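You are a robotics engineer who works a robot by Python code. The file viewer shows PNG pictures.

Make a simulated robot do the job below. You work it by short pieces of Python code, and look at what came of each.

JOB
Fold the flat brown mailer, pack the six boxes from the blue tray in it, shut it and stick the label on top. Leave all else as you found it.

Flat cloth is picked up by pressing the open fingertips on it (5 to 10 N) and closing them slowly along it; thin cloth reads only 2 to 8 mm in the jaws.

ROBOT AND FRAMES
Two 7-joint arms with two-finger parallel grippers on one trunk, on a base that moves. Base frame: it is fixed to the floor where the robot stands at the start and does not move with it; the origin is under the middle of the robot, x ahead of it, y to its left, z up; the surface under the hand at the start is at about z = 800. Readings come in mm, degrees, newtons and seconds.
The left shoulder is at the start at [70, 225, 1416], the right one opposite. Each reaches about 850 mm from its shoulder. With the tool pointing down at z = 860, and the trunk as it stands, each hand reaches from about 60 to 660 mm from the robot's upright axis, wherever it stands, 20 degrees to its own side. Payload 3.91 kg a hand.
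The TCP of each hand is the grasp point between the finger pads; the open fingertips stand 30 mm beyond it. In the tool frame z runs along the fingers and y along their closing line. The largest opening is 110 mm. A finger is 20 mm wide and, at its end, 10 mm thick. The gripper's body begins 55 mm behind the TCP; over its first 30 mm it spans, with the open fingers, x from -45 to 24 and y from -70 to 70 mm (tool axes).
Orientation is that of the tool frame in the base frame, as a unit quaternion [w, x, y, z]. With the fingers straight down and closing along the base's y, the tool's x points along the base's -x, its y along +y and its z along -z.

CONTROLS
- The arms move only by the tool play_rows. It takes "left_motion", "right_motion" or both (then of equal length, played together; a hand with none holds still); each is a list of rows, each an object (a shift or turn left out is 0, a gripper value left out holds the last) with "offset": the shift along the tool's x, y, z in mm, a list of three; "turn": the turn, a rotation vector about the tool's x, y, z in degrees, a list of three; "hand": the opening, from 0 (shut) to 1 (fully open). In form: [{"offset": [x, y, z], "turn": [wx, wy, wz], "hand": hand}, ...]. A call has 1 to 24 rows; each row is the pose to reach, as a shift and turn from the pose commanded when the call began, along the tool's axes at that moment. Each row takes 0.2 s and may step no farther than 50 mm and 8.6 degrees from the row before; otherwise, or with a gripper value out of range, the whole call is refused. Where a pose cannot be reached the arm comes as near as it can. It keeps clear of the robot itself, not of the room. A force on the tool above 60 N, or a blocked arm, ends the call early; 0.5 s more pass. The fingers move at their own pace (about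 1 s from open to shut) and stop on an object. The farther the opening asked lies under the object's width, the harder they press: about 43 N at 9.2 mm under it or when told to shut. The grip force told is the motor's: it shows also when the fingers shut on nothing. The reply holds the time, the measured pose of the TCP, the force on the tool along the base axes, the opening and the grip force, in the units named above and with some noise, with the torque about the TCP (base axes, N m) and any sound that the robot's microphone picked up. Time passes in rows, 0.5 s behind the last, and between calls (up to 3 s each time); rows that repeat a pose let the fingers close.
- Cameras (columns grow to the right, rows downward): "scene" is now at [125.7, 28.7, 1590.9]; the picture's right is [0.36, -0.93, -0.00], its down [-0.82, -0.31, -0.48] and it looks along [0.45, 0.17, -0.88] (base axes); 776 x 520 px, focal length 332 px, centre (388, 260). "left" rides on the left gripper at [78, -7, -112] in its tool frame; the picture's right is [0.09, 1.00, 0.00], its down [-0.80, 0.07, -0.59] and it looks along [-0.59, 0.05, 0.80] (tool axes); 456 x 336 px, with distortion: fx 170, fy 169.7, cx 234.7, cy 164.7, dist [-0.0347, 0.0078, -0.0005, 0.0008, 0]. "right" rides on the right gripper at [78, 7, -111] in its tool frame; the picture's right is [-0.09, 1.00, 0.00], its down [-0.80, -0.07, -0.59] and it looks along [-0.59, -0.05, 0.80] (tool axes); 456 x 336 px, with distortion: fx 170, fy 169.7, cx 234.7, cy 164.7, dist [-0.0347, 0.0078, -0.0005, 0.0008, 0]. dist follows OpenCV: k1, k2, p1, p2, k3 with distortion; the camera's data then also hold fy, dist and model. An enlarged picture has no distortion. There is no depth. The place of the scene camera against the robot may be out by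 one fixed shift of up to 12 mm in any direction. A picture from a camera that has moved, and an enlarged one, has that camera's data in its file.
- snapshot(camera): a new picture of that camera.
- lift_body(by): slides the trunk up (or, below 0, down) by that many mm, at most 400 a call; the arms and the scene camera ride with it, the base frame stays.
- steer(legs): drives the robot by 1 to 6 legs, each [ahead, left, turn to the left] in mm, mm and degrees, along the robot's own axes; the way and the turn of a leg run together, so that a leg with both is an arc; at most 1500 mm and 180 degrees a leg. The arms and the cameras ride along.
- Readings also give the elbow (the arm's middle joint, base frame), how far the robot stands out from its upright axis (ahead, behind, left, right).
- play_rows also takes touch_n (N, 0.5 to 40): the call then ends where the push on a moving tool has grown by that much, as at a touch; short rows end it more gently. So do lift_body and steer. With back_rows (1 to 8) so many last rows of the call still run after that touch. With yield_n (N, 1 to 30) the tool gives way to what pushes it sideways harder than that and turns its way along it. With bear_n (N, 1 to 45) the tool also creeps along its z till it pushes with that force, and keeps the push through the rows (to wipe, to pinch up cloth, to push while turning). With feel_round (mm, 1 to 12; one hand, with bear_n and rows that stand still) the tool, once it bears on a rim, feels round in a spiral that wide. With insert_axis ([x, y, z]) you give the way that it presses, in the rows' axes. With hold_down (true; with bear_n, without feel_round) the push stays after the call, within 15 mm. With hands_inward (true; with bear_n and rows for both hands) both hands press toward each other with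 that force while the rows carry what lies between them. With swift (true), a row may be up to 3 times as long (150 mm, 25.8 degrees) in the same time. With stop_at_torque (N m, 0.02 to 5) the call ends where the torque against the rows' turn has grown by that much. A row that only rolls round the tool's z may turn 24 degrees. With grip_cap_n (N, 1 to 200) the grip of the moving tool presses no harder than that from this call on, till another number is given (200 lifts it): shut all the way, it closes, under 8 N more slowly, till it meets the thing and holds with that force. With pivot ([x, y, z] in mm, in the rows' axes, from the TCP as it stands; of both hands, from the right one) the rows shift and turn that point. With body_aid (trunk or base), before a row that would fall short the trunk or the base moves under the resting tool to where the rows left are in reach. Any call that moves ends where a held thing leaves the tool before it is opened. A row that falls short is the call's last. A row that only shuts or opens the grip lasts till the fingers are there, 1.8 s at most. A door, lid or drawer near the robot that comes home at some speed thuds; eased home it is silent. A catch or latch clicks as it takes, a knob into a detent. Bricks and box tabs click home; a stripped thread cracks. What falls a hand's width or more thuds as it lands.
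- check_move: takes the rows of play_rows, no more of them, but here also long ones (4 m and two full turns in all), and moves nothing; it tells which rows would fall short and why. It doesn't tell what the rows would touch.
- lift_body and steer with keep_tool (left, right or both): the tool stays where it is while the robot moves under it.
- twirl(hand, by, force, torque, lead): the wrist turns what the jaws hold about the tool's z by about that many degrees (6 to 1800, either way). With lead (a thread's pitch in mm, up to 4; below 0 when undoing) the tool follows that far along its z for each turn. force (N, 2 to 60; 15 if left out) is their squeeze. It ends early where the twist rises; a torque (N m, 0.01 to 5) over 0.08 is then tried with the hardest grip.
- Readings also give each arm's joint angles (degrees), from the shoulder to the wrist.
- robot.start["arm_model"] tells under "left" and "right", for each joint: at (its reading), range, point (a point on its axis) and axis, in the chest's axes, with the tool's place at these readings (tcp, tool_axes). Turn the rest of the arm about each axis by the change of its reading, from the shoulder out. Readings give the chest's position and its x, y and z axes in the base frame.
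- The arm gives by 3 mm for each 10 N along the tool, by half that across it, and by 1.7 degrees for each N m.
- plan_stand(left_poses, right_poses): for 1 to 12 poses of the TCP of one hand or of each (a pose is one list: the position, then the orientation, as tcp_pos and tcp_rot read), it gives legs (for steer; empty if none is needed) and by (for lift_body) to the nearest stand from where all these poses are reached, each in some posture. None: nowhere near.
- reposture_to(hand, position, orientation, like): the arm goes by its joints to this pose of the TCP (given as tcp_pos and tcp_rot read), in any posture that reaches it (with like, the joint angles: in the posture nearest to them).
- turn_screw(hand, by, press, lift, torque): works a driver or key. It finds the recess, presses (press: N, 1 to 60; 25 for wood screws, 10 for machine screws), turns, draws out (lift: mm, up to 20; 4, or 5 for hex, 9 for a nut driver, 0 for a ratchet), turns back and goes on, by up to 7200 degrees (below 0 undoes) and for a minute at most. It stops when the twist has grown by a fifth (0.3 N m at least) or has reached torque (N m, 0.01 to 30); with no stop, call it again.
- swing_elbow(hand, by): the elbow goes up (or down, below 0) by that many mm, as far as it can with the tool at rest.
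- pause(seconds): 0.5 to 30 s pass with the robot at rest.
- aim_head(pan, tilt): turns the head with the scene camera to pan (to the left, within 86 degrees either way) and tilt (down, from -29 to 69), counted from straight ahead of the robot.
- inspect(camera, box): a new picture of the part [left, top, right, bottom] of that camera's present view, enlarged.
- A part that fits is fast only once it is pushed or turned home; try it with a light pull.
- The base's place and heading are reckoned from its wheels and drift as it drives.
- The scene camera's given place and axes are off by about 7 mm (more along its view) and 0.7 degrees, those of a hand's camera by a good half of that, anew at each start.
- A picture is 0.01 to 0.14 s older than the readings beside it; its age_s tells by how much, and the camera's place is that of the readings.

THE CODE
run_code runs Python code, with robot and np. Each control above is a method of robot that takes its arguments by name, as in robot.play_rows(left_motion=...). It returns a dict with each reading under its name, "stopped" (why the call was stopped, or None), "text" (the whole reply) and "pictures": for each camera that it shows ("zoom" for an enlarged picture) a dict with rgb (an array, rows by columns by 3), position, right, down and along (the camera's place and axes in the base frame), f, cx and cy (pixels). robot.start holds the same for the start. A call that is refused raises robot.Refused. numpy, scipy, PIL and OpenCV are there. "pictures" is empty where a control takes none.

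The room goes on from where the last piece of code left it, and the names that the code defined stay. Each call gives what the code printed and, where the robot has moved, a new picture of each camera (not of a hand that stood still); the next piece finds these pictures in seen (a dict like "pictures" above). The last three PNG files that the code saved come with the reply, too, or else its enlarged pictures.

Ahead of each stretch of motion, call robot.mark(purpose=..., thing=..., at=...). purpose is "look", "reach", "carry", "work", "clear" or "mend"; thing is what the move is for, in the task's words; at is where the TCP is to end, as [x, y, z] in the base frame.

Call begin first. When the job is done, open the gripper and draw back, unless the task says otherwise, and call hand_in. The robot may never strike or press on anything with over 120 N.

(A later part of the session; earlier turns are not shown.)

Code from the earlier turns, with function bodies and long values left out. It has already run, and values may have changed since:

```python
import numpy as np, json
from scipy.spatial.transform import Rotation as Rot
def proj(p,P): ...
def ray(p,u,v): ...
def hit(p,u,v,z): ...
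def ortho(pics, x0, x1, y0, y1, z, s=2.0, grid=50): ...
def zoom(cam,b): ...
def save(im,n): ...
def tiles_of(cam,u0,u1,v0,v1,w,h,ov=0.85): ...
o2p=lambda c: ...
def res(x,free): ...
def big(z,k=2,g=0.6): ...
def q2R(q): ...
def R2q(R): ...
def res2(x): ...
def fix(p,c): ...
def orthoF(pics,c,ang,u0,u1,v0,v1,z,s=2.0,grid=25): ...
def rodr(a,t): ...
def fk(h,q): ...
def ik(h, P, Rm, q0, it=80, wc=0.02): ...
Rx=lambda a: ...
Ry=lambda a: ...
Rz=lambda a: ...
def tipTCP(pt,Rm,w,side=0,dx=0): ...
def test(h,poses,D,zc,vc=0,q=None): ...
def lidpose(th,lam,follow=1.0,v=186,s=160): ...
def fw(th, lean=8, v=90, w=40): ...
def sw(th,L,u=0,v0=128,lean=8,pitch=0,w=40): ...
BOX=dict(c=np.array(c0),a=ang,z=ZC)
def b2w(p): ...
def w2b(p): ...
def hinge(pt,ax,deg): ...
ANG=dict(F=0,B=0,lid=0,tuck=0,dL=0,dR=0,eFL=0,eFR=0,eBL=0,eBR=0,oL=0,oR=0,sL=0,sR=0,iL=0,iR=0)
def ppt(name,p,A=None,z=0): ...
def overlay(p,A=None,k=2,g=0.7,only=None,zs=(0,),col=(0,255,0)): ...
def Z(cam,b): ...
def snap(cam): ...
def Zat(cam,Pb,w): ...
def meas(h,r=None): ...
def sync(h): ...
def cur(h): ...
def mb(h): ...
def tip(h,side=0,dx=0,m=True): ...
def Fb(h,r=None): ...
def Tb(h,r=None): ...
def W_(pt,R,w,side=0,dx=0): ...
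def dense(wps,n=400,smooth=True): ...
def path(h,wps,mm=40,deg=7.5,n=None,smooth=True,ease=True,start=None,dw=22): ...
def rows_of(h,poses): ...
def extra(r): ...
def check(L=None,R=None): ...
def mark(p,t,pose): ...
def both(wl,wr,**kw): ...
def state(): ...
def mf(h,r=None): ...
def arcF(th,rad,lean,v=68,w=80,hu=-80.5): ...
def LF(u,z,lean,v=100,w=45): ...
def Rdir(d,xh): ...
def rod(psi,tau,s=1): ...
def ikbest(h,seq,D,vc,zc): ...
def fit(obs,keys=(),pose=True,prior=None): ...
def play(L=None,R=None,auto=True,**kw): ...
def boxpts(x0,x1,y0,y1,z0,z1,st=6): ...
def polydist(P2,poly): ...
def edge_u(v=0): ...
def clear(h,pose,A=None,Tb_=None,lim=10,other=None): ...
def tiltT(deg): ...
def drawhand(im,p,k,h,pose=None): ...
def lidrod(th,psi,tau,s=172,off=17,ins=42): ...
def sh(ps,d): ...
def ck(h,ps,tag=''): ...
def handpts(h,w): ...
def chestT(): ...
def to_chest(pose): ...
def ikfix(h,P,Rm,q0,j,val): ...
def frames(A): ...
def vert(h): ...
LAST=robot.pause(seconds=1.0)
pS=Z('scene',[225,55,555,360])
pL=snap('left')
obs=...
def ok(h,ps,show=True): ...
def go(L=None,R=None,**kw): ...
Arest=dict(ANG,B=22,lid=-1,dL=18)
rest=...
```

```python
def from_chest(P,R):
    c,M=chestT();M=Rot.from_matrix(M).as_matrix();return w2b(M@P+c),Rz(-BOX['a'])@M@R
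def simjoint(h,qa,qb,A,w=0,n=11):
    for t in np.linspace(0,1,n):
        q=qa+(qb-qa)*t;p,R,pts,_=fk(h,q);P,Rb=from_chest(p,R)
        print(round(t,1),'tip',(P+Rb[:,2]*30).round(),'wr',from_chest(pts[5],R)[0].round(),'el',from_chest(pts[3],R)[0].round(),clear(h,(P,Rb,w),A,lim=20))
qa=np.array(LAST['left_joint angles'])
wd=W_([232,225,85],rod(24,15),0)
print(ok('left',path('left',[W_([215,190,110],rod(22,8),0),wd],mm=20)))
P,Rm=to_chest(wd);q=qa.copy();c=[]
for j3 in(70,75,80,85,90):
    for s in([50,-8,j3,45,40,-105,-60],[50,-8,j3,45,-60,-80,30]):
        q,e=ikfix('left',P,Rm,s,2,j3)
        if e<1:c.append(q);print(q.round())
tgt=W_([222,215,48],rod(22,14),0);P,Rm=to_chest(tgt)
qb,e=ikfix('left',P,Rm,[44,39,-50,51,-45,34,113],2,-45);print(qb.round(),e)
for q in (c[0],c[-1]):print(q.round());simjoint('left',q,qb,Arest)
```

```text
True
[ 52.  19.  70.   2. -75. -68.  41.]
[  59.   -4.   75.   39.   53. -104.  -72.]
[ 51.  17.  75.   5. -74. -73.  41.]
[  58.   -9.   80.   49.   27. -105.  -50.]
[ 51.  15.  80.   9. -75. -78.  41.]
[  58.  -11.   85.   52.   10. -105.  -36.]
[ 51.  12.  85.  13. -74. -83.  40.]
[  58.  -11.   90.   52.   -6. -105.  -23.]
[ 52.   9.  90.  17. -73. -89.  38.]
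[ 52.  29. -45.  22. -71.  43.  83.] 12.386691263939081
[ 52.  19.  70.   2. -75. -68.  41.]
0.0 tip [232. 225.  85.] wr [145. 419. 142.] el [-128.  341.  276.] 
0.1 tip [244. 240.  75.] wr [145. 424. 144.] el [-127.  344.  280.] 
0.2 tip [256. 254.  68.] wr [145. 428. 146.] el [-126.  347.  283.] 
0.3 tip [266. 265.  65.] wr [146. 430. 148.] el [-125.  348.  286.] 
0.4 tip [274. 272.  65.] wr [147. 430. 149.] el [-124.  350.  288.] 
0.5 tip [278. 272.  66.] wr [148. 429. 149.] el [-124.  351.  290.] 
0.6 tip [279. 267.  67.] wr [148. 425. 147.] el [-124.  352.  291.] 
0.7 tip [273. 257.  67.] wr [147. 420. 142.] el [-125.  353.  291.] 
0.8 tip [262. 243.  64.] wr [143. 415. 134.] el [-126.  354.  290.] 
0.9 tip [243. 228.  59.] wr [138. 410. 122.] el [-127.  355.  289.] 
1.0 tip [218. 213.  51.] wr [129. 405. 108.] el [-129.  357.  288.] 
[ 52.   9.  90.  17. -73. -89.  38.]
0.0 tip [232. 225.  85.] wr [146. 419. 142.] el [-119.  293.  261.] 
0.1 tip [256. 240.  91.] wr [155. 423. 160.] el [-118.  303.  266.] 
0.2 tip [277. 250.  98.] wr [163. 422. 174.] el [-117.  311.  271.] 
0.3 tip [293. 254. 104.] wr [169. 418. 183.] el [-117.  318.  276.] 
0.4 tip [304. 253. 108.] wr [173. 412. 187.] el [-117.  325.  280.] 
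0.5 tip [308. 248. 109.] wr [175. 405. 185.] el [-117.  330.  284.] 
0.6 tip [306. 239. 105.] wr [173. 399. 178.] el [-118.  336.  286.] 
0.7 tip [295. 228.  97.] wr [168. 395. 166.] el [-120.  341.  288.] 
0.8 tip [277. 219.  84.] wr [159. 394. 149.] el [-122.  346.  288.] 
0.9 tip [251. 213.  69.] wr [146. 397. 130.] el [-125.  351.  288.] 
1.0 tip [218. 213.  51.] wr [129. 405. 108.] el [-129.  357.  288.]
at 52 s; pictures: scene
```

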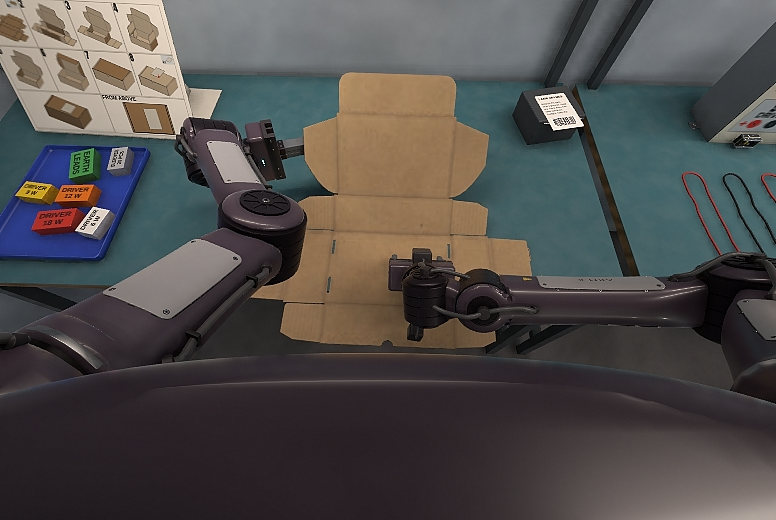

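```python
Lp=path('left',[W_([215,190,110],rod(22,8),0),W_([222,222,88],rod(24,14),0)],mm=22)
mark('mend','mailer lid (come in again with the elbow out)',Lp[-1])
go(Lp)
pS=Z('scene',[225,55,555,360]);pL=snap('left')
ANG.update(Arest);save(overlay(pS),'b');save(overlay(pL,k=3),'a')
```

```text
>> left joints allow a turn about the tool's z of: [210.0, -20.0]
left tcp [210.5 247.   94. ] tip [222.3 220.4  86.7] dev [ 0.4 -1.6 -1.3] [ 0.   0.2 -0.1] w 0.0 g 33.6 F [-0.3  0.6 -0.2] T [ 0.03 -0.01  0.03] q [56, -8, 74, 48, 48, -108, -68]
right tcp [ -3.  -55.1  29.1] tip [ 16.5 -55.    6.4] dev [ 0.   0.  -0.1] [ 0.1 -0.2 -0.1] w 80.0 g 1.1 F [-1.8 -2.4 24.1] T [-0.2  -0.23 -0.04] q [46, 40, -98, 118, 1, -79, 96]
  chest [-405.3   -7.9  441.3] t 54.0
at 54 s; pictures: scene, left, b.png, a.png
```

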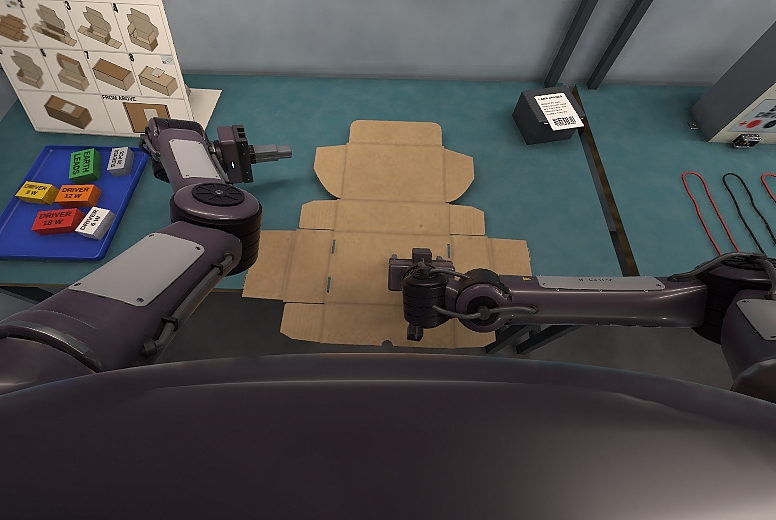

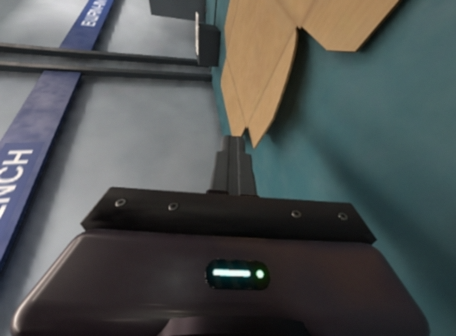

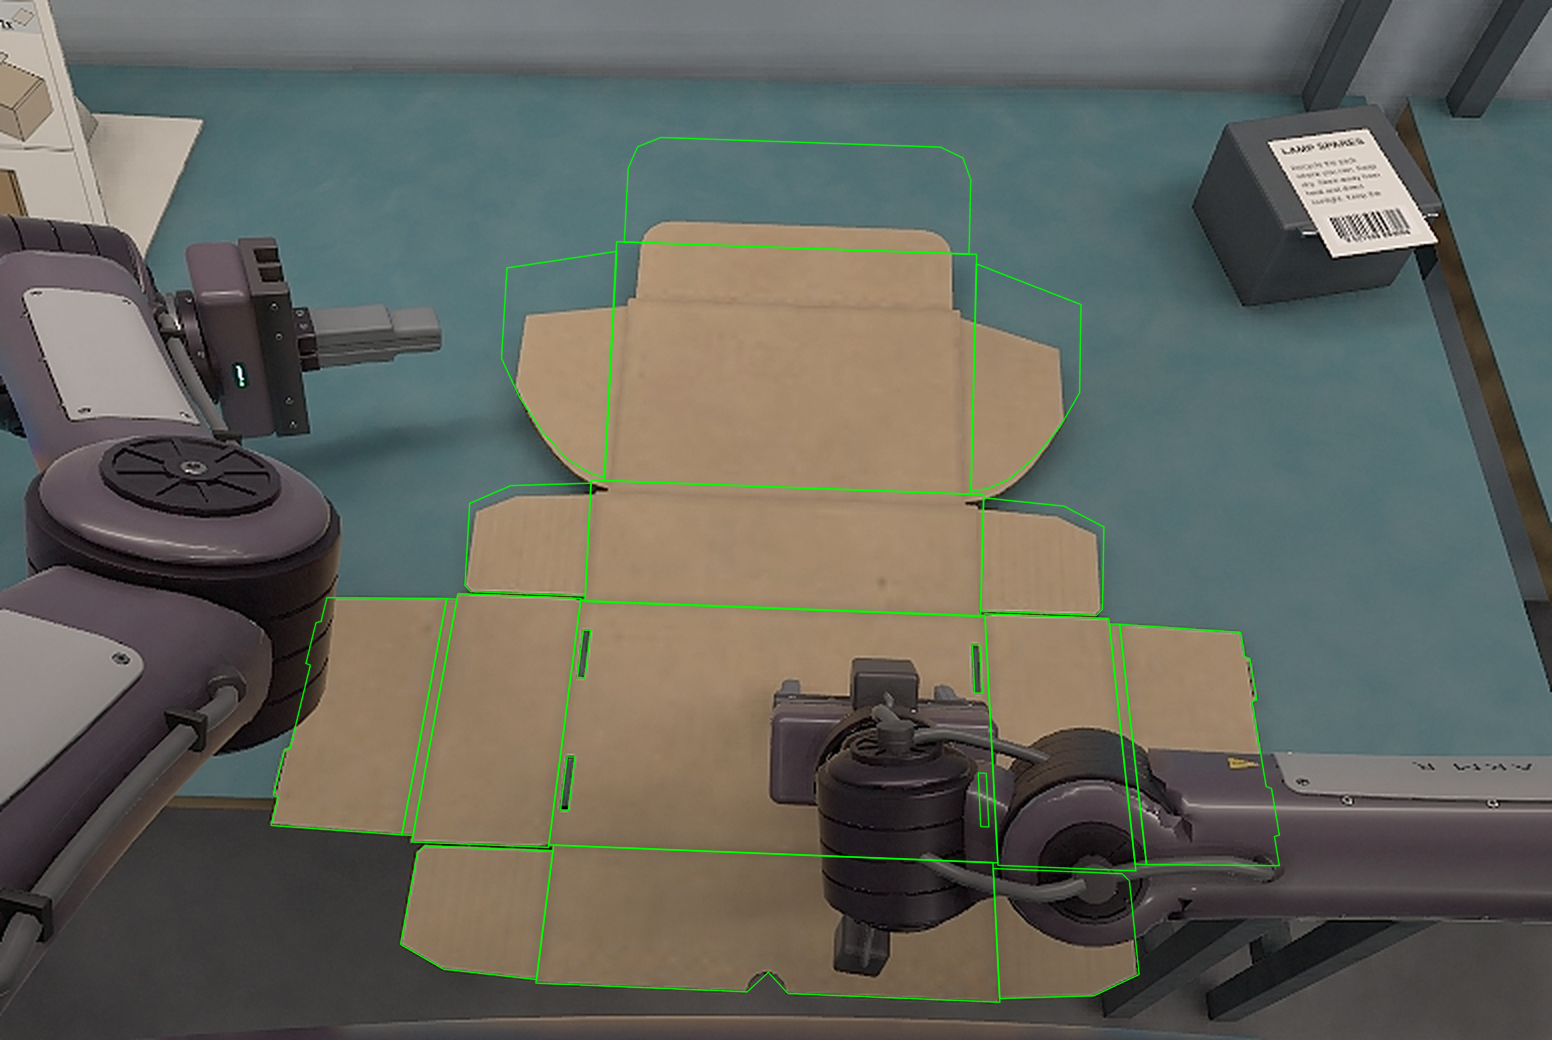

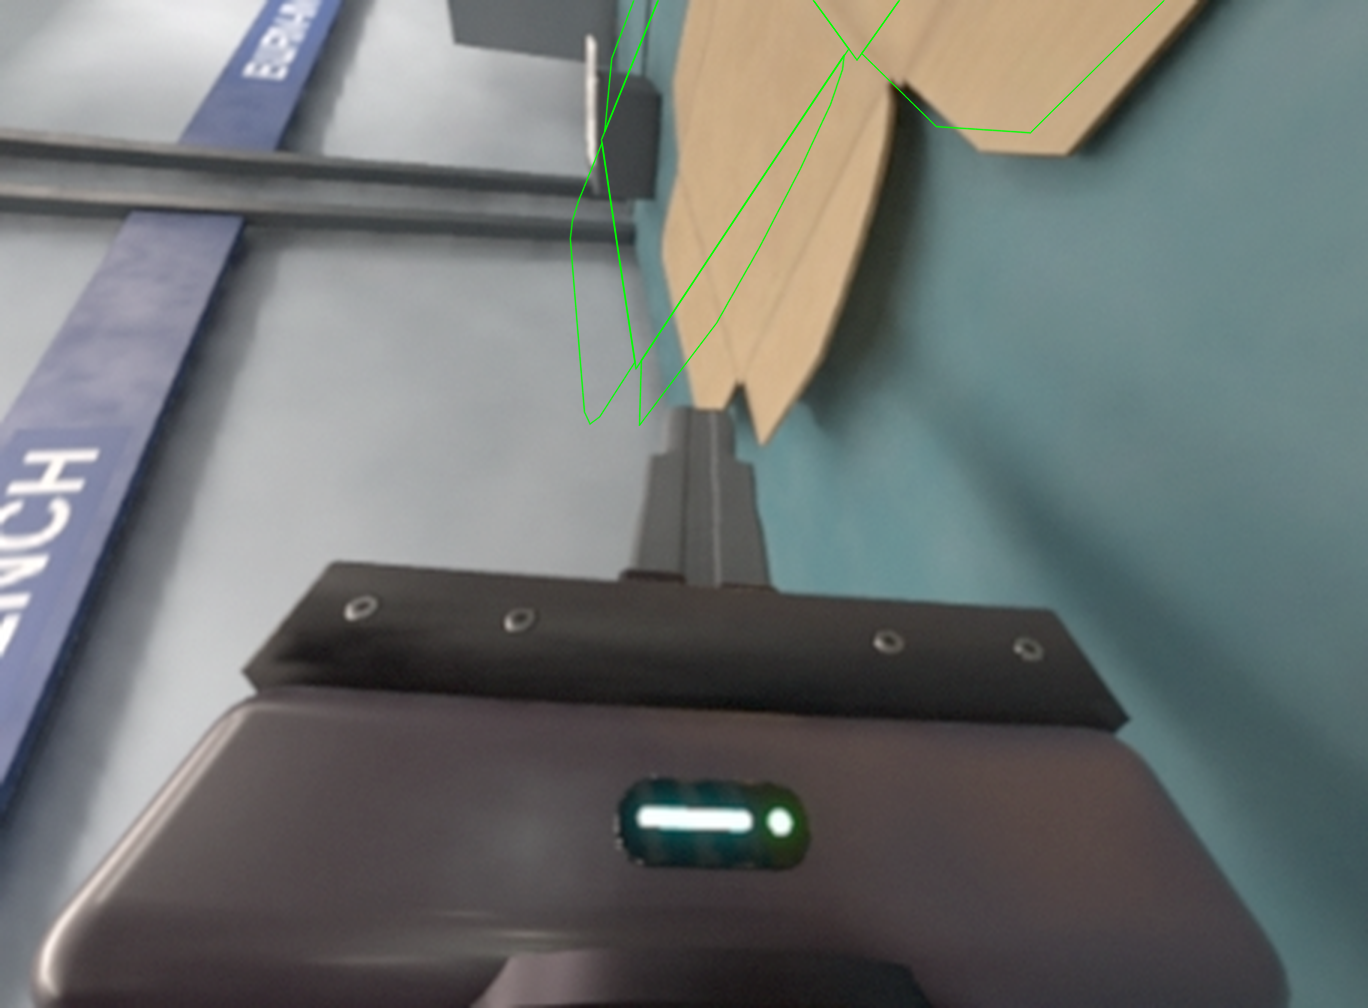

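```python
obs=[(pS,2,(1241,633),'iR',(76.5,-289.5)),(pS,2,(1109,620),'oR',(83,-207)),(pS,2,(412,841),'oL',(-83,207)),(pS,2,(401,944),'eFL',(-142,202.7)),(pS,2,(537,983),'F',(-160,125.7)),
(pS,2,(1096,536),'eBR',(142,-202.7)),(pS,2,(1060,517),'eBR',(154.5,-177)),(pS,2,(476,512),'eBL',(142,202.7)),(pS,2,(517,496),'eBL',(154.5,177)),
(pS,2,(628,298),'lid',(319.5,117.5)),(pS,2,(959,310),'lid',(319.5,-117.5)),(pS,2,(1059,349),'dR',(289,-186.3)),(pS,2,(526,316),'dL',(289,186.3)),(pS,2,(516,386),'dL',(230,186.3)),
(pL,3,(761,443),'dL',(289,186.3)),(pL,3,(820,358),'dL',(230,186.3)),(pL,3,(738,381),'dL',(313,117.5)),(pL,3,(978,149),'eBL',(154.5,177)),(pL,3,(1066,153),'eBL',(142,202.7))]
fit(obs,('B','lid','dL','dR'))
print(ppt('dL',[(207,174),(230,186.3),(289,186.3),(250,117.5),(313,117.5)],z=-3).round(),ppt('eBL',[(142,202.7),(154,177)],z=-3).round())
```

```text
shift [-0.8 -0.3 -0. ] {'B': np.float64(8.0), 'lid': np.float64(-3.0), 'dL': np.float64(11.8), 'dR': np.float64(-1.7)} res [0.2, 0.3, 0.2, -0.2, 0.1, 1.3, -0.0, 1.1, -0.3, 0.9, 1.3, -0.5, -1.5, -0.4, 0.0, -0.0, 0.2, 0.2, 0.6, -0.9, 1.5, -1.0, 0.9, 0.4, -0.3, -0.8, -0.5, 0.3, 0.2, 2.9, -0.6, 0.8, 2.0, -1.9, 0.3, 0.4, 0.2, 0.6]
[[205. 173.  24.]
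 [228. 185.  28.]
 [287. 185.  33.]
 [249. 118.  16.]
 [312. 118.  21.]] [[142. 203.   5.]
 [153. 177.   7.]]
at 54 s; pictures: none, as the robot has not moved
```

```python
def fork(B,dl,psi,tau,w,u=232,v=128,gap=0,back=0):
    T=frames(dict(ANG,B=B,lid=dl,tilt=0))['lid'];R=T[:3,:3]@rod(psi,tau)
    pt=T[:3,:3]@np.array([u,v,-3-gap])+T[:3,3]-back*(T[:3,:3]@np.array([np.sin(np.radians(psi)),-np.cos(np.radians(psi)),0]))
    return W_(pt,R,w,1)
pre=fork(8,-3,28,7,100,gap=4,back=85);ins=fork(8,-3,26,7,100,gap=4)
print(clear('left',pre,lim=12),'|',clear('left',ins,lim=12), (ins[0]+ins[1]@[0,50,30]).round())
FS=[(14,3,24,4,90),(28,8,18,0,75),(45,8,10,0,55),(65,8,0,0,40),(85,8,-8,0,30),(100,8,-12,0,30),(113,8,-12,0,30)]
tgt=(pre[0]+[-12,8,12],pre[1],0)
qa=np.array(LAST['left_joint angles'])
P,Rm=to_chest(tgt);qb,e=ikfix('left',P,Rm,[44,39,-50,51,-45,34,113],2,-55);print(qb.round(),e)
simjoint('left',qa,qb,ANG)
q=qb
for x in [None]+FS:
    pose=ins if x is None else fork(*x);P,Rm=to_chest(pose);q,e=ikfix('left',P,Rm,q,2,-55)
    print(x,q.round().astype(int).tolist(),round(e,1),clear('left',pose,ANG if x is None else dict(ANG,B=x[0],lid=x[1]),other=cur('right')))
print(clear('right',mb('right')+(80,),dict(ANG,B=118,lid=9),lim=60))
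```

```text
f+/table:-4 body/table:9 | f+/lid:7 f+/dL:5 f+/table:-0 [231. 128.  10.]
[ 32.  48. -55.  64. -19.  53. 124.] 6.152374370838043e-13
0.0 tip [220. 219.  87.] wr [134. 414. 141.] el [-93. 203. 281.] 
0.1 tip [231. 330.  42.] wr [140. 466. 189.] el [-98. 230. 273.] 
0.2 tip [247. 457.  46.] wr [148. 497. 239.] el [-105.  257.  267.] 
0.3 tip [271. 563. 101.] wr [158. 507. 281.] el [-115.  283.  262.] 
0.4 tip [307. 619. 186.] wr [170. 498. 310.] el [-126.  308.  258.] 
0.5 tip [350. 609. 269.] wr [182. 477. 319.] el [-140.  331.  255.] 
0.6 tip [388. 540. 315.] wr [188. 450. 305.] el [-155.  354.  254.] 
0.7 tip [402. 437. 306.] wr [185. 422. 270.] el [-172.  376.  255.] 
0.8 tip [374. 330. 244.] wr [168. 402. 217.] el [-190.  396.  257.] 
0.9 tip [297. 248. 154.] wr [131. 393. 152.] el [-210.  416.  262.] 
1.0 tip [178. 206.  68.] wr [ 74. 398.  86.] el [-231.  435.  270.] 
None [41, 32, -55, 49, -30, 49, 114] 0.0 f+/lid:7 f+/dL:5 f+/table:-0 hands:211
(14, 3, 24, 4, 90) [39, 33, -55, 49, -27, 58, 104] 0.0 f+/lid:6 f+/dL:1 hands:214
(28, 8, 18, 0, 75) [46, 29, -55, 36, -54, 72, 63] 5.2 f+/lid:7 f+/dL:1 hands:218
(45, 8, 10, 0, 55) [49, 31, -55, 40, -70, 69, 35] 12.0 f+/lid:9 f+/dL:2 hands:198
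(65, 8, 0, 0, 40) [51, 35, -55, 46, -83, 61, 9] 0.0 f+/dL:2 hands:174
(85, 8, -8, 0, 30) [40, 54, -55, 81, -53, 54, 19] 0.0 f+/lid:9 f+/dL:2 hands:152
(100, 8, -12, 0, 30) [33, 64, -55, 96, -38, 49, 14] 0.0 f+/lid:8 f+/dL:2 hands:136
(113, 8, -12, 0, 30) [25, 69, -55, 102, -27, 48, 3] 0.0 f+/lid:8 f+/dL:2 hands:126
f+/base:-0 f+/B:42 f+/lid:48 f+/table:3 f-/base:-0 f-/B:42 f-/lid:48 f-/dR:49 f-/eBR:47 f-/oR:23 f-/table:3 body/base:54 body/F:60 body/B:60 body/lid:18 body/dR:38 body/oR:57 body/table:57 cam/F:40 wrist/lid:28 wrist/tuck:23 wrist/dR:52
at 54 s; pictures: none, as the robot has not moved
```

```python
def travel(h,qa,qb):
    T=[];
    for t in np.linspace(0,1,11):
        p,R,_,_=fk(h,qa+(qb-qa)*t);P,Rb=from_chest(p,R);T.append(P+Rb[:,2]*30)
    T=np.array(T);return np.linalg.norm(np.diff(T,axis=0),axis=1).sum(),T[:,2].min(),T[:,1].min()
best=[]
tg2=W_([205,232,72],rod(32,14),0)
P2,R2_=to_chest(tg2);qb,e=ikfix('left',P2,R2_,[44,39,-50,51,-45,34,113],2,-40);print(qb.round(),e)
for u in(200,225,250):
  for z in(80,110):
    for ps,ta in((30,15),(45,15),(45,30),(30,30)):
      for j3 in(70,50,30,10):
        pose=W_([u,235,z],rod(ps,ta),0);P,Rm=to_chest(pose);q,e=ikfix('left',P,Rm,[45,2,j3,31,-76,-60,47],2,j3)
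        if e<.5 and q[4]>-80 and q[1]>-12 and q[3]>10:
            a=travel('left',qa,q);b=travel('left',q,qb)
            if min(a[1],b[1])>55 and min(a[2],b[2])>205:best.append((a[0]+b[0],u,z,ps,ta,q))
best.sort(key=lambda x:x[0])
for b in best[:5]:print(np.round(b[:5]),b[5].round())
q1=best[0][5];tg1=W_([best[0][1],235,best[0][2]],rod(*best[0][3:5]),0)
simjoint('left',qa,q1,ANG,n=6);simjoint('left',q1,qb,ANG,n=6)
```

```text
[ 33.  46. -40.  61. -43.  39. 116.] 6.022494432199376e-13
Traceback (most recent call last):
  File "code47", line 20, in <module>
    q1=best[0][5];tg1=W_([best[0][1],235,best[0][2]],rod(*best[0][3:5]),0)
       ~~~~^^^
IndexError: list index out of range
at 54 s; pictures: none, as the robot has not moved
```

```python
best=[]
for u in(225,250,275):
  for z in(80,110,140):
    for ps,ta in((25,15),(40,15),(55,15),(45,35),(30,35),(60,35)):
      for j3 in(85,70,50):
        pose=W_([u,240,z],rod(ps,ta),0);P,Rm=to_chest(pose);q,e=ikfix('left',P,Rm,[45,2,j3,31,-60,-60,47],2,j3)
        if e<.5 and q[4]>-82 and q[1]>-14 and q[3]>10 and q[5]>-90:
            a=travel('left',qa,q);b=travel('left',q,qb)
            best.append((a[0]+b[0],u,z,ps,ta,min(a[1],b[1]),min(a[2],b[2]),a[0],q))
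best.sort(key=lambda x:x[0])
for b in best[:12]:print(np.round(b[:8]),b[8].round())
```

```text
[502. 275. 140.  45.  35.  53. 219. 240.] [ 45.  -2.  50.  59. -81. -69.  84.]
[505. 275. 110.  45.  35.  40. 219. 230.] [ 43.  -3.  50.  57. -75. -67.  76.]
[508. 250.  80.  45.  35.  23. 219. 241.] [ 38.  -3.  50.  60. -77. -64.  77.]
[510. 275. 110.  30.  35.  54. 219. 194.] [ 54.  10.  50.  29. -77. -69.  66.]
[511. 250.  80.  30.  35.  52. 219. 103.] [ 51.  -1.  70.  41. -73. -87.  52.]
[515. 275.  80.  45.  35.  26. 219. 224.] [ 41.  -3.  50.  54. -69. -65.  68.]
[538. 275.  80.  30.  35.  41. 219. 183.] [ 52.  10.  50.  26. -70. -67.  57.]
[545. 225.  80.  45.  35.  41. 219. 135.] [ 43. -13.  70.  67. -82. -81.  68.]
[561. 275. 110.  30.  35.  70. 219. 100.] [ 55.  -3.  70.  42. -61. -90.  44.]
[572. 275. 110.  40.  15.  12. 219. 321.] [ 43.   9.  50.  34. -81. -42.  68.]
[580. 275. 110.  40.  15.  24. 219. 226.] [ 47.   3.  70.  35. -80. -61.  59.]
[599. 275.  80.  40.  15.   0. 219. 298.] [ 44.  12.  50.  25. -76. -40.  59.]
at 54 s; pictures: none, as the robot has not moved
```

```python
def repost(h,pose,like):
    global LAST
    LAST=robot.reposture_to(hand=h,position=[float(v) for v in b2w(pose[0])],orientation=R2q(Rot.from_matrix(Rz(BOX['a'])@pose[1])),like=[float(v) for v in like])
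    extra(LAST);sync(h);state()
tg1=W_([245,240,82],rod(33,33),0);P,Rm=to_chest(tg1);q1,e=ikfix('left',P,Rm,[51,-1,70,41,-73,-87,52],2,66);print(q1.round(),e)
simjoint('left',qa,q1,ANG,n=6)
tgm=W_([222,238,80],rod(38,26),0);P,Rm=to_chest(tgm);qm,e=ikfix('left',P,Rm,[30,20,10,55,-70,-20,80],2,8);print(qm.round(),e)
simjoint('left',q1,qm,ANG,n=5);simjoint('left',qm,qb,ANG,n=5)
mark('mend','mailer lid (come in again with the elbow out)',tg2)
repost('left',tg1,q1)
```

```text
[ 48.   1.  66.  42. -82. -79.  64.] 4.4497592191005547e-13
0.0 tip [220. 219.  87.] wr [134. 414. 141.] el [-93. 203. 281.] 
0.2 tip [225. 243.  57.] wr [155. 430. 150.] el [-97. 212. 274.] 
0.4 tip [240. 264.  43.] wr [170. 434. 165.] el [-102.  220.  267.] 
0.6 tip [256. 274.  47.] wr [175. 426. 182.] el [-107.  229.  261.] 
0.8 tip [262. 265.  63.] wr [166. 412. 196.] el [-112.  238.  254.] 
1.0 tip [245. 240.  82.] wr [145. 395. 202.] el [-118.  247.  249.] 
[ 27.  24.   8.  60. -75. -10.  97.] 2.417142488428587e-13
0.0 tip [245. 240.  82.] wr [145. 395. 202.] el [-118.  247.  249.] 
0.2 tip [257. 284.  89.] wr [133. 419. 210.] el [-137.  274.  234.] 
0.5 tip [261. 297.  97.] wr [124. 425. 212.] el [-159.  300.  222.] 
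0.8 tip [252. 280.  96.] wr [115. 415. 202.] el [-183.  324.  213.] 
1.0 tip [222. 238.  80.] wr [100. 394. 177.] el [-209.  348.  208.] 
0.0 tip [222. 238.  80.] wr [100. 394. 177.] el [-209.  348.  208.] 
0.2 tip [237. 231.  89.] wr [110. 389. 174.] el [-209.  369.  221.] 
0.5 tip [239. 226.  90.] wr [112. 390. 163.] el [-211.  390.  236.] 
0.8 tip [229. 226.  83.] wr [106. 397. 146.] el [-215.  409.  251.] 
1.0 tip [205. 232.  72.] wr [ 92. 413. 125.] el [-222.  428.  266.] 
left tcp [231.8 261.4  98.2] tip [245.5 240.4  81.9] dev [0. 0. 0.] [0. 0. 0.] w 0.0 g 33.2 F [-0.6 -0.1  0.8] T [-0.02  0.02  0.02] q [51, -6, 78, 49, -75, -91, 51]
right tcp [ -2.2 -54.8  29.1] tip [ 17.3 -54.7   6.4] dev [ 0.   0.  -0.1] [ 0.1 -0.2 -0.1] w 80.0 g 1.2 F [-0.8 -2.2 23.7] T [-0.15 -0.28 -0.01] q [46, 40, -98, 118, 1, -79, 96]
  chest [-404.7   -7.5  441.7] t 57.2
at 57 s; pictures: scene, left
```

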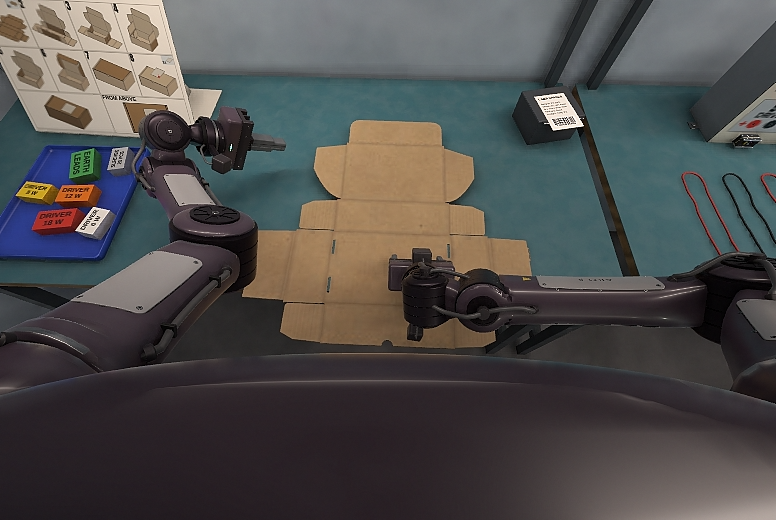

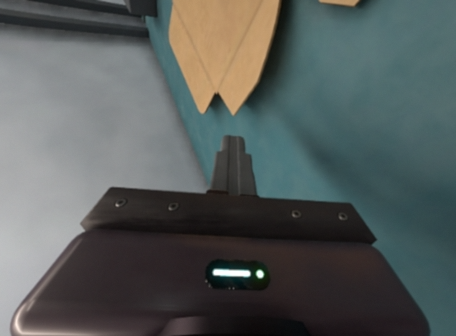

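```python
qa=np.array(LAST['left_joint angles']);simjoint('left',qa,qm,ANG,n=5)
repost('left',tgm,qm)
qa=np.array(LAST['left_joint angles']);simjoint('left',qa,qb,ANG,n=5)
pre=fork(8,-3,28,6,100,gap=-3,back=82);ins=fork(8,-3,26,5,100,gap=2.5)
print(clear('left',pre,lim=12),'|',clear('left',ins,lim=12))
full=path('left',[pre,ins]+[fork(*x) for x in FS],mm=30)
print(len(full),ok('left',full))
```

```text
0.0 tip [242. 239.  83.] wr [141. 393. 203.] el [-109.  212.  258.] 
0.2 tip [267. 300. 101.] wr [132. 425. 223.] el [-127.  249.  239.] 
0.5 tip [278. 317. 118.] wr [127. 430. 230.] el [-151.  284.  223.] 
0.8 tip [267. 290. 113.] wr [119. 417. 216.] el [-179.  317.  213.] 
1.0 tip [222. 238.  80.] wr [100. 394. 177.] el [-209.  348.  209.] 
left tcp [205.9 258.6  93.8] tip [222.5 237.3  80.7] dev [0. 0. 0.] [0. 0. 0.] w 0.0 g 33.1 F [-0.2 -0.2  0.3] T [-0.    0.04 -0.01] q [26, 24, 8, 62, -74, -9, 98]
right tcp [ -2.3 -54.7  29.1] tip [ 17.3 -54.6   6.4] dev [-0.   0.1 -0.1] [-0.  -0.3 -0.1] w 80.0 g 0.9 F [-1.5 -2.3 24.3] T [-0.14 -0.24 -0.03] q [45, 40, -98, 118, 1, -79, 96]
  chest [-404.3   -6.7  441.4] t 60.0
0.0 tip [219. 237.  82.] wr [ 98. 393. 178.] el [-212.  350.  207.] 
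0.2 tip [234. 228.  90.] wr [108. 387. 175.] el [-211.  371.  220.] 
0.5 tip [237. 223.  90.] wr [111. 388. 164.] el [-213.  391.  235.] 
0.8 tip [228. 224.  84.] wr [106. 396. 146.] el [-216.  410.  250.] 
1.0 tip [205. 233.  72.] wr [ 92. 414. 126.] el [-222.  429.  266.] 
f+/table:3 | f+/lid:7 f+/dL:4 f+/table:1 body/table:11
25 True
at 60 s; pictures: scene, left
```

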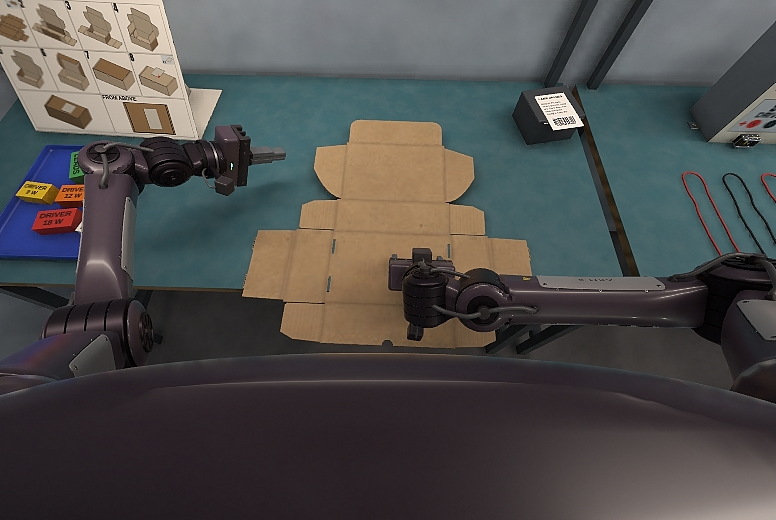

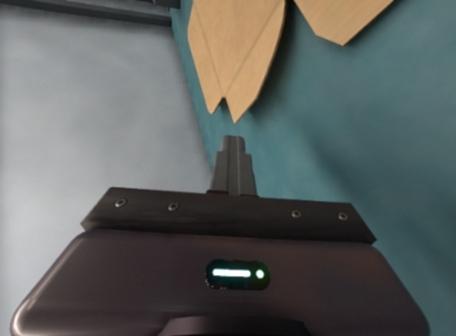

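```python
pre=fork(8,-3,28,7,100,v=138,gap=-6,back=66);ins=fork(8,-3,26,6,100,v=136,gap=-1)
print(clear('left',pre,lim=12),'|',clear('left',ins,lim=12),(pre[0]+pre[1]@[0,50,30]).round(),(ins[0]+ins[1]@[0,50,30]).round())
mark('reach','mailer lid (left dust flap)',ins)
go(path('left',[pre],mm=15,deg=5,dw=18))
print(tip('left',1))
save(drawhand(overlay(Z('left',[150,0,420,200]),k=3),Z('left',[150,0,420,200]),3,'left',ins),'a')
```

```text
f+/table:7 | f+/dL:2 f+/table:4 [200. 196.  17.] [231. 136.  15.]
  >> left joints allow a turn about the tool's z of: [360.0, -100.0]
left tcp [182.8 218.7  68. ] tip [197.1 192.4  65.6] dev [-1.2  1.5 -1.6] [-0.1  0.1  0.1] w 100.5 g 0.0 F [-1.   0.5  1. ] T [-0.    0.01  0.02] q [32, 28, -15, 41, -72, 32, 79]
right tcp [ -2.3 -54.7  29.1] tip [ 17.3 -54.6   6.4] dev [-0.   0.1 -0.1] [-0.  -0.3 -0.1] w 80.0 g 0.7 F [-0.4 -3.1 24.2] T [-0.19 -0.28 -0.04] q [46, 40, -98, 118, 1, -79, 96]
  chest [-404.1   -6.7  441.5] t 62.0
[198.48515854 197.66935094  15.66528541]
at 62 s; pictures: scene, left, a.png
```

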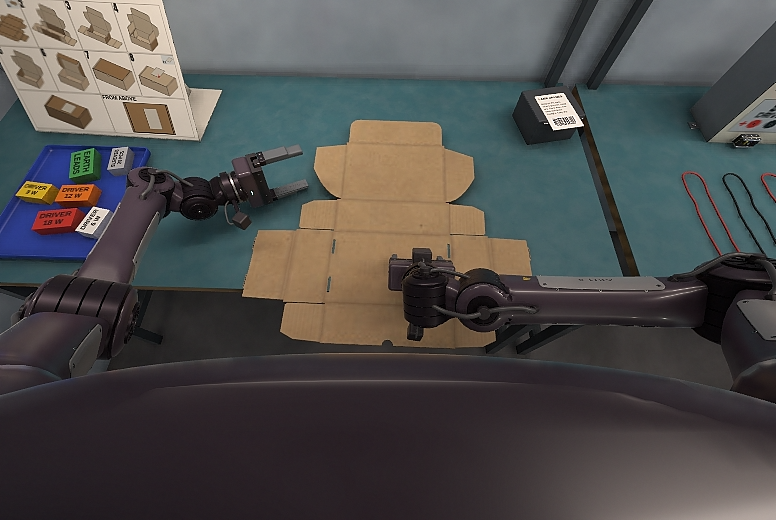

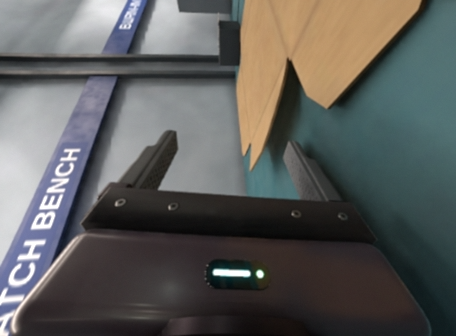

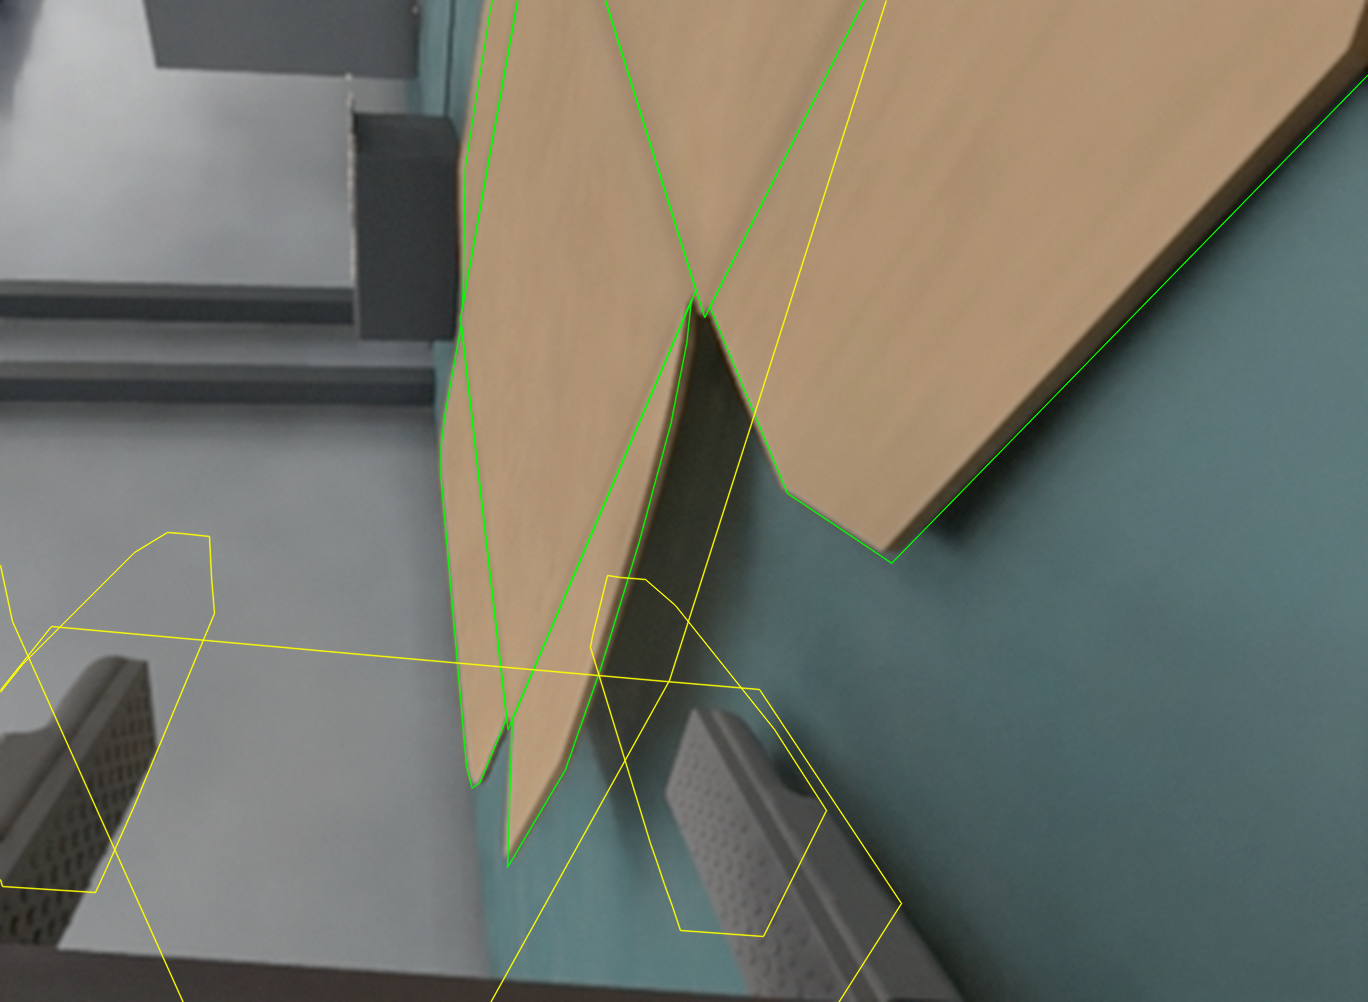

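```python
FS=[(14,3,24,4,100),(28,8,18,0,100),(45,9,10,0,100),(65,9,0,0,100),(85,9,-8,0,100),(100,9,-12,0,100),(112,9,-12,0,100)]
seq=[fork(*x,v=(130 if i==0 else 123)) for i,x in enumerate(FS)]
for x,p in zip(FS,seq):print(x,clear('left',p,dict(ANG,B=x[0],lid=x[1],dL=12),other=cur('right')))
Li=path('left',[ins],mm=22);Lf=path('left',seq,mm=28,deg=7,start=ins)
print(len(Li),len(Lf),ok('left',Li+Lf))
go(Li)
mark('work','mailer back wall',seq[-1])
go(Lf+[Lf[-1]]*2);print(mf('left'))
ANG.update(B=112,lid=9)
pS=Z('scene',[225,55,555,360]);pL=snap('left');save(overlay(pS),'b');save(overlay(pL,k=3),'a')
```

```text
(14, 3, 24, 4, 100) f+/lid:8 f+/dL:2 hands:216
(28, 8, 18, 0, 100) f+/lid:2 f+/dL:0 hands:210
(45, 9, 10, 0, 100) f+/lid:4 f+/dL:1 hands:179
(65, 9, 0, 0, 100) f+/lid:6 f+/dL:1 hands:147
(85, 9, -8, 0, 100) f+/lid:4 f+/dL:1 hands:126
(100, 9, -12, 0, 100) f+/lid:3 f+/dL:1 hands:120
(112, 9, -12, 0, 100) f+/lid:3 f+/dL:1 hands:120
5 19 True
  >> left joints allow a turn about the tool's z of: [360.0, -110.0]
left tcp [215.4 157.2  66.4] tip [228.8 130.4  64.3] dev [-0.3 -0.9 -0.5] [ 0.4 -0.1  0.2] w 100.5 g 0.1 F [0.3 0.7 0.1] T [-0.03  0.02 -0.01] q [40, 23, -26, 33, -66, 36, 80]
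right tcp [ -2.3 -54.7  29.1] tip [ 17.3 -54.6   6.4] dev [-0.   0.1 -0.1] [-0.  -0.3 -0.1] w 80.0 g 1.5 F [-0.8 -2.4 24.2] T [-0.14 -0.26 -0.05] q [46, 40, -98, 118, 1, -79, 96]
  chest [-403.7   -7.   441.9] t 63.3
  >> left joints allow a turn about the tool's z of: [180.0, -190.0]
left tcp [-30.1 154.1 115.9] tip [-26.9 124.8 110.7] dev [-0.4  1.8  2.5] [-0.4  0.2  0.1] w 100.6 g 0.4 F [1.  0.  1.5] T [-0.05 -0.05  0.09] q [13, 69, -47, 105, -29, 46, -1]
right tcp [ -2.3 -54.7  29.1] tip [ 17.3 -54.6   6.4] dev [-0.   0.1 -0.1] [-0.  -0.3 -0.1] w 80.0 g 1.2 F [-0.7 -4.  23.4] T [-0.16 -0.28  0.03] q [45, 40, -98, 118, 1, -79, 96]
  chest [-406.5   -6.5  442.4] t 67.9
[0.84 0.12 0.77]
at 68 s; pictures: scene, left, b.png, a.png
```

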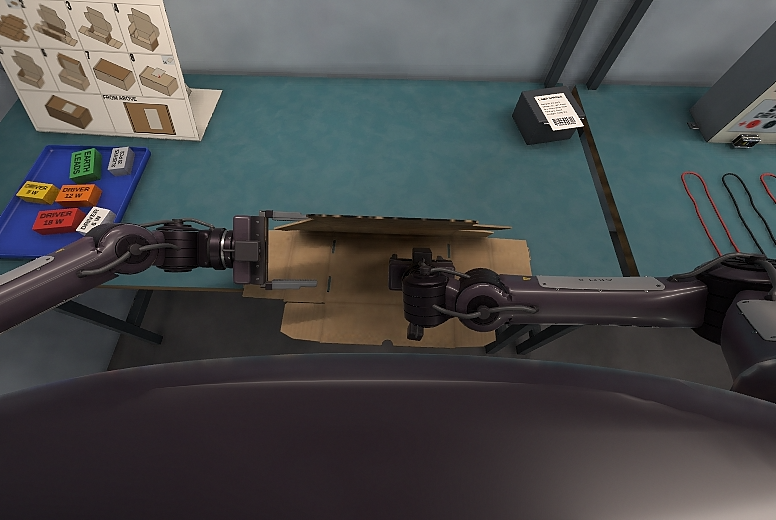

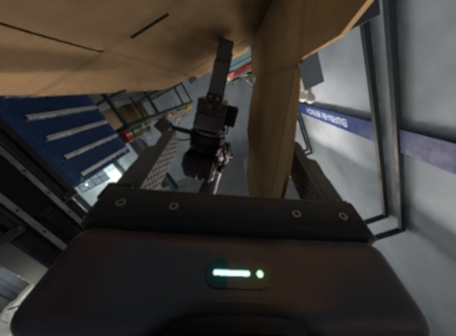

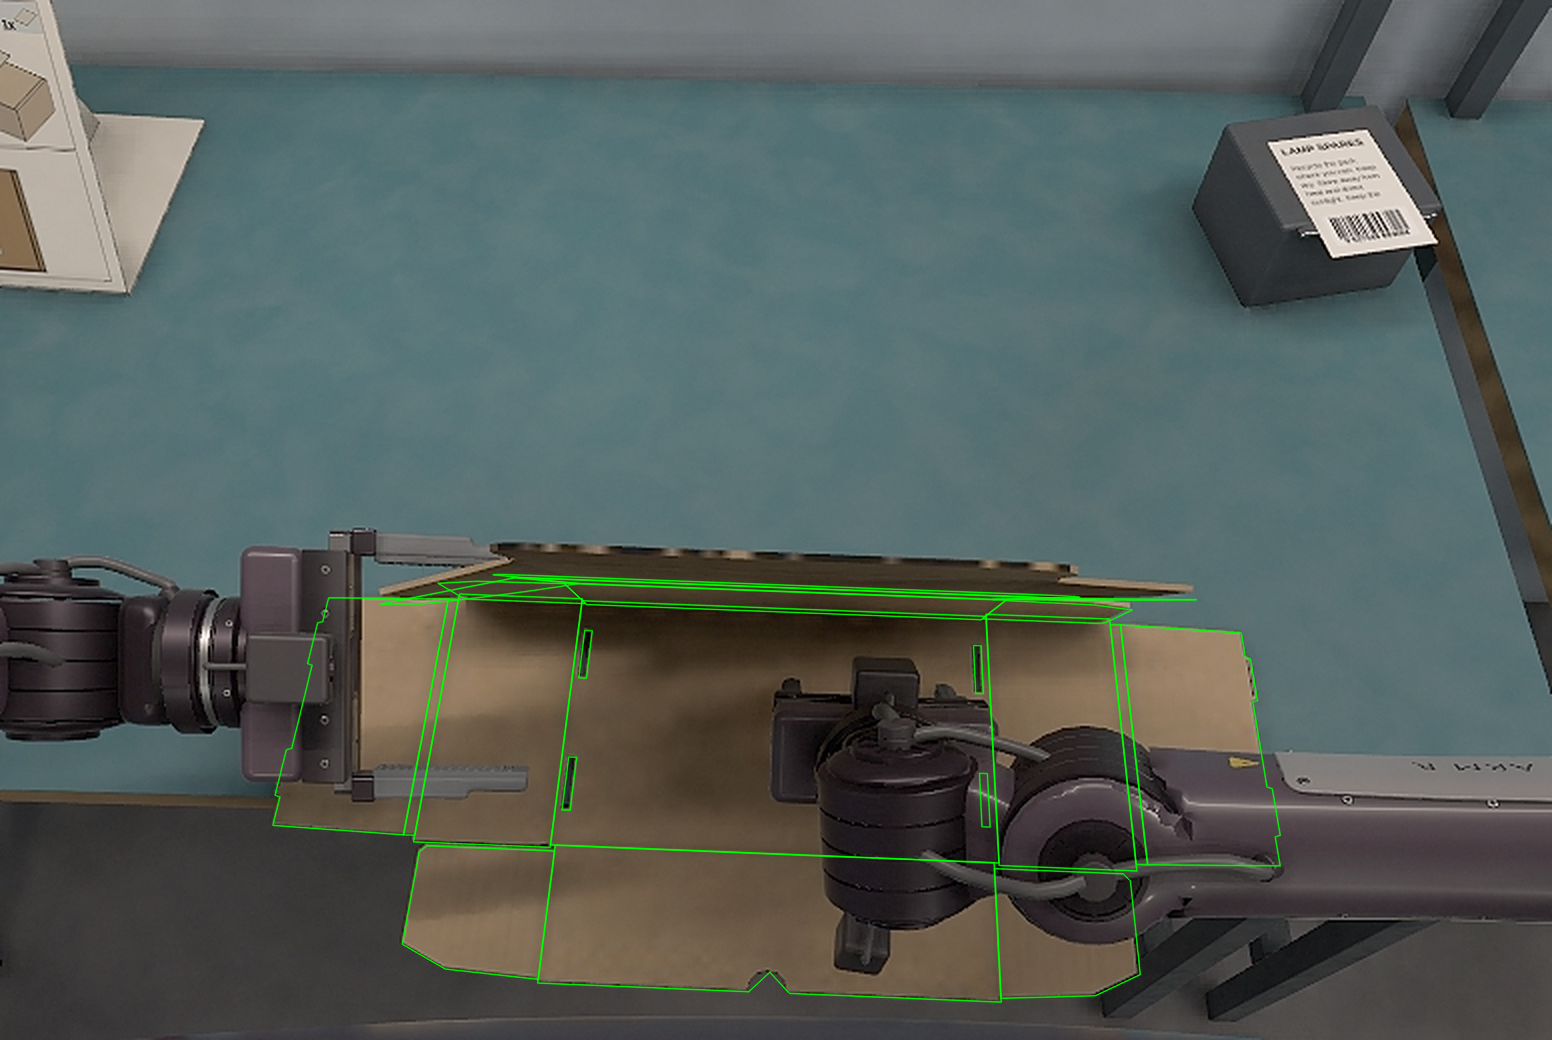

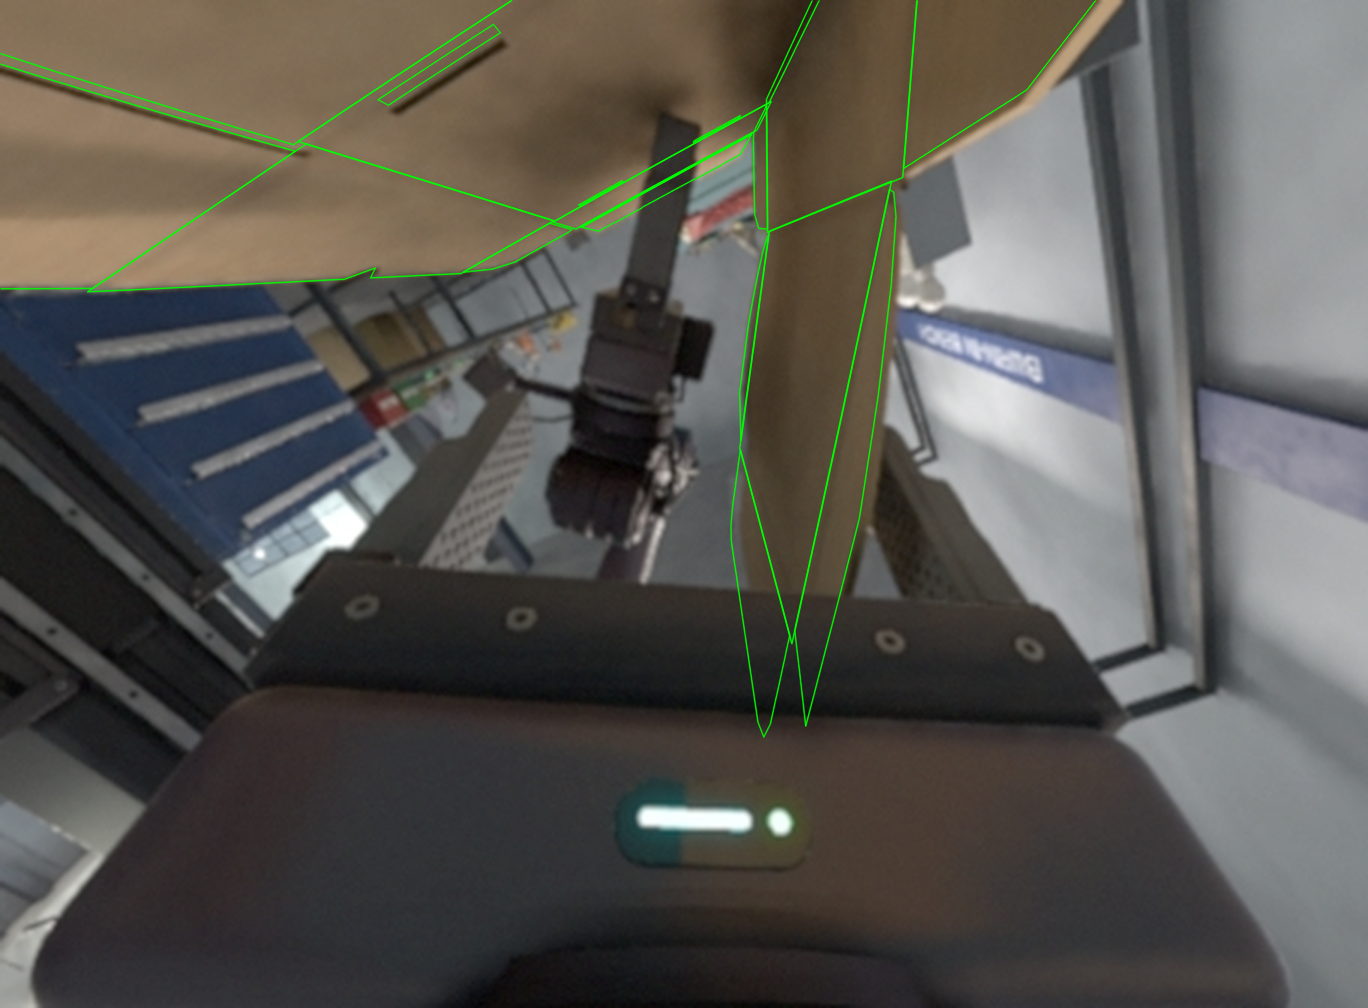

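```python
seq=[fork(97,3,-10,0,100,v=124),fork(84,-1,-8,0,100,v=135,gap=6)]
mark('clear','mailer back wall',seq[-1])
go(path('left',seq,mm=22))
ANG.update(B=90,lid=0)
pS=Z('scene',[225,55,555,360]);pL=snap('left');save(overlay(pS),'b');save(overlay(pL,k=3),'a')
```

```text
>> left joints allow a turn about the tool's z of: [260.0, -160.0]
left tcp [ 57.7 164.7 156.3] tip [ 57.2 135.  152. ] dev [ 0.9 -0.  -1.1] [ 0.2 -0.2  0. ] w 100.5 g 0.1 F [ 1.3 -0.4 -0.3] T [-0.    0.04  0.  ] q [38, 55, -50, 83, -58, 54, 26]
right tcp [ -2.2 -54.6  29.1] tip [ 17.4 -54.6   6.4] dev [ 0.1  0.1 -0.1] [-0.  -0.3 -0.1] w 80.0 g 1.5 F [-1.6 -3.2 24.1] T [-0.19 -0.26 -0.03] q [46, 40, -98, 118, 1, -79, 96]
  chest [-405.8   -7.5  443. ] t 69.8
at 70 s; pictures: scene, left, b.png, a.png
```

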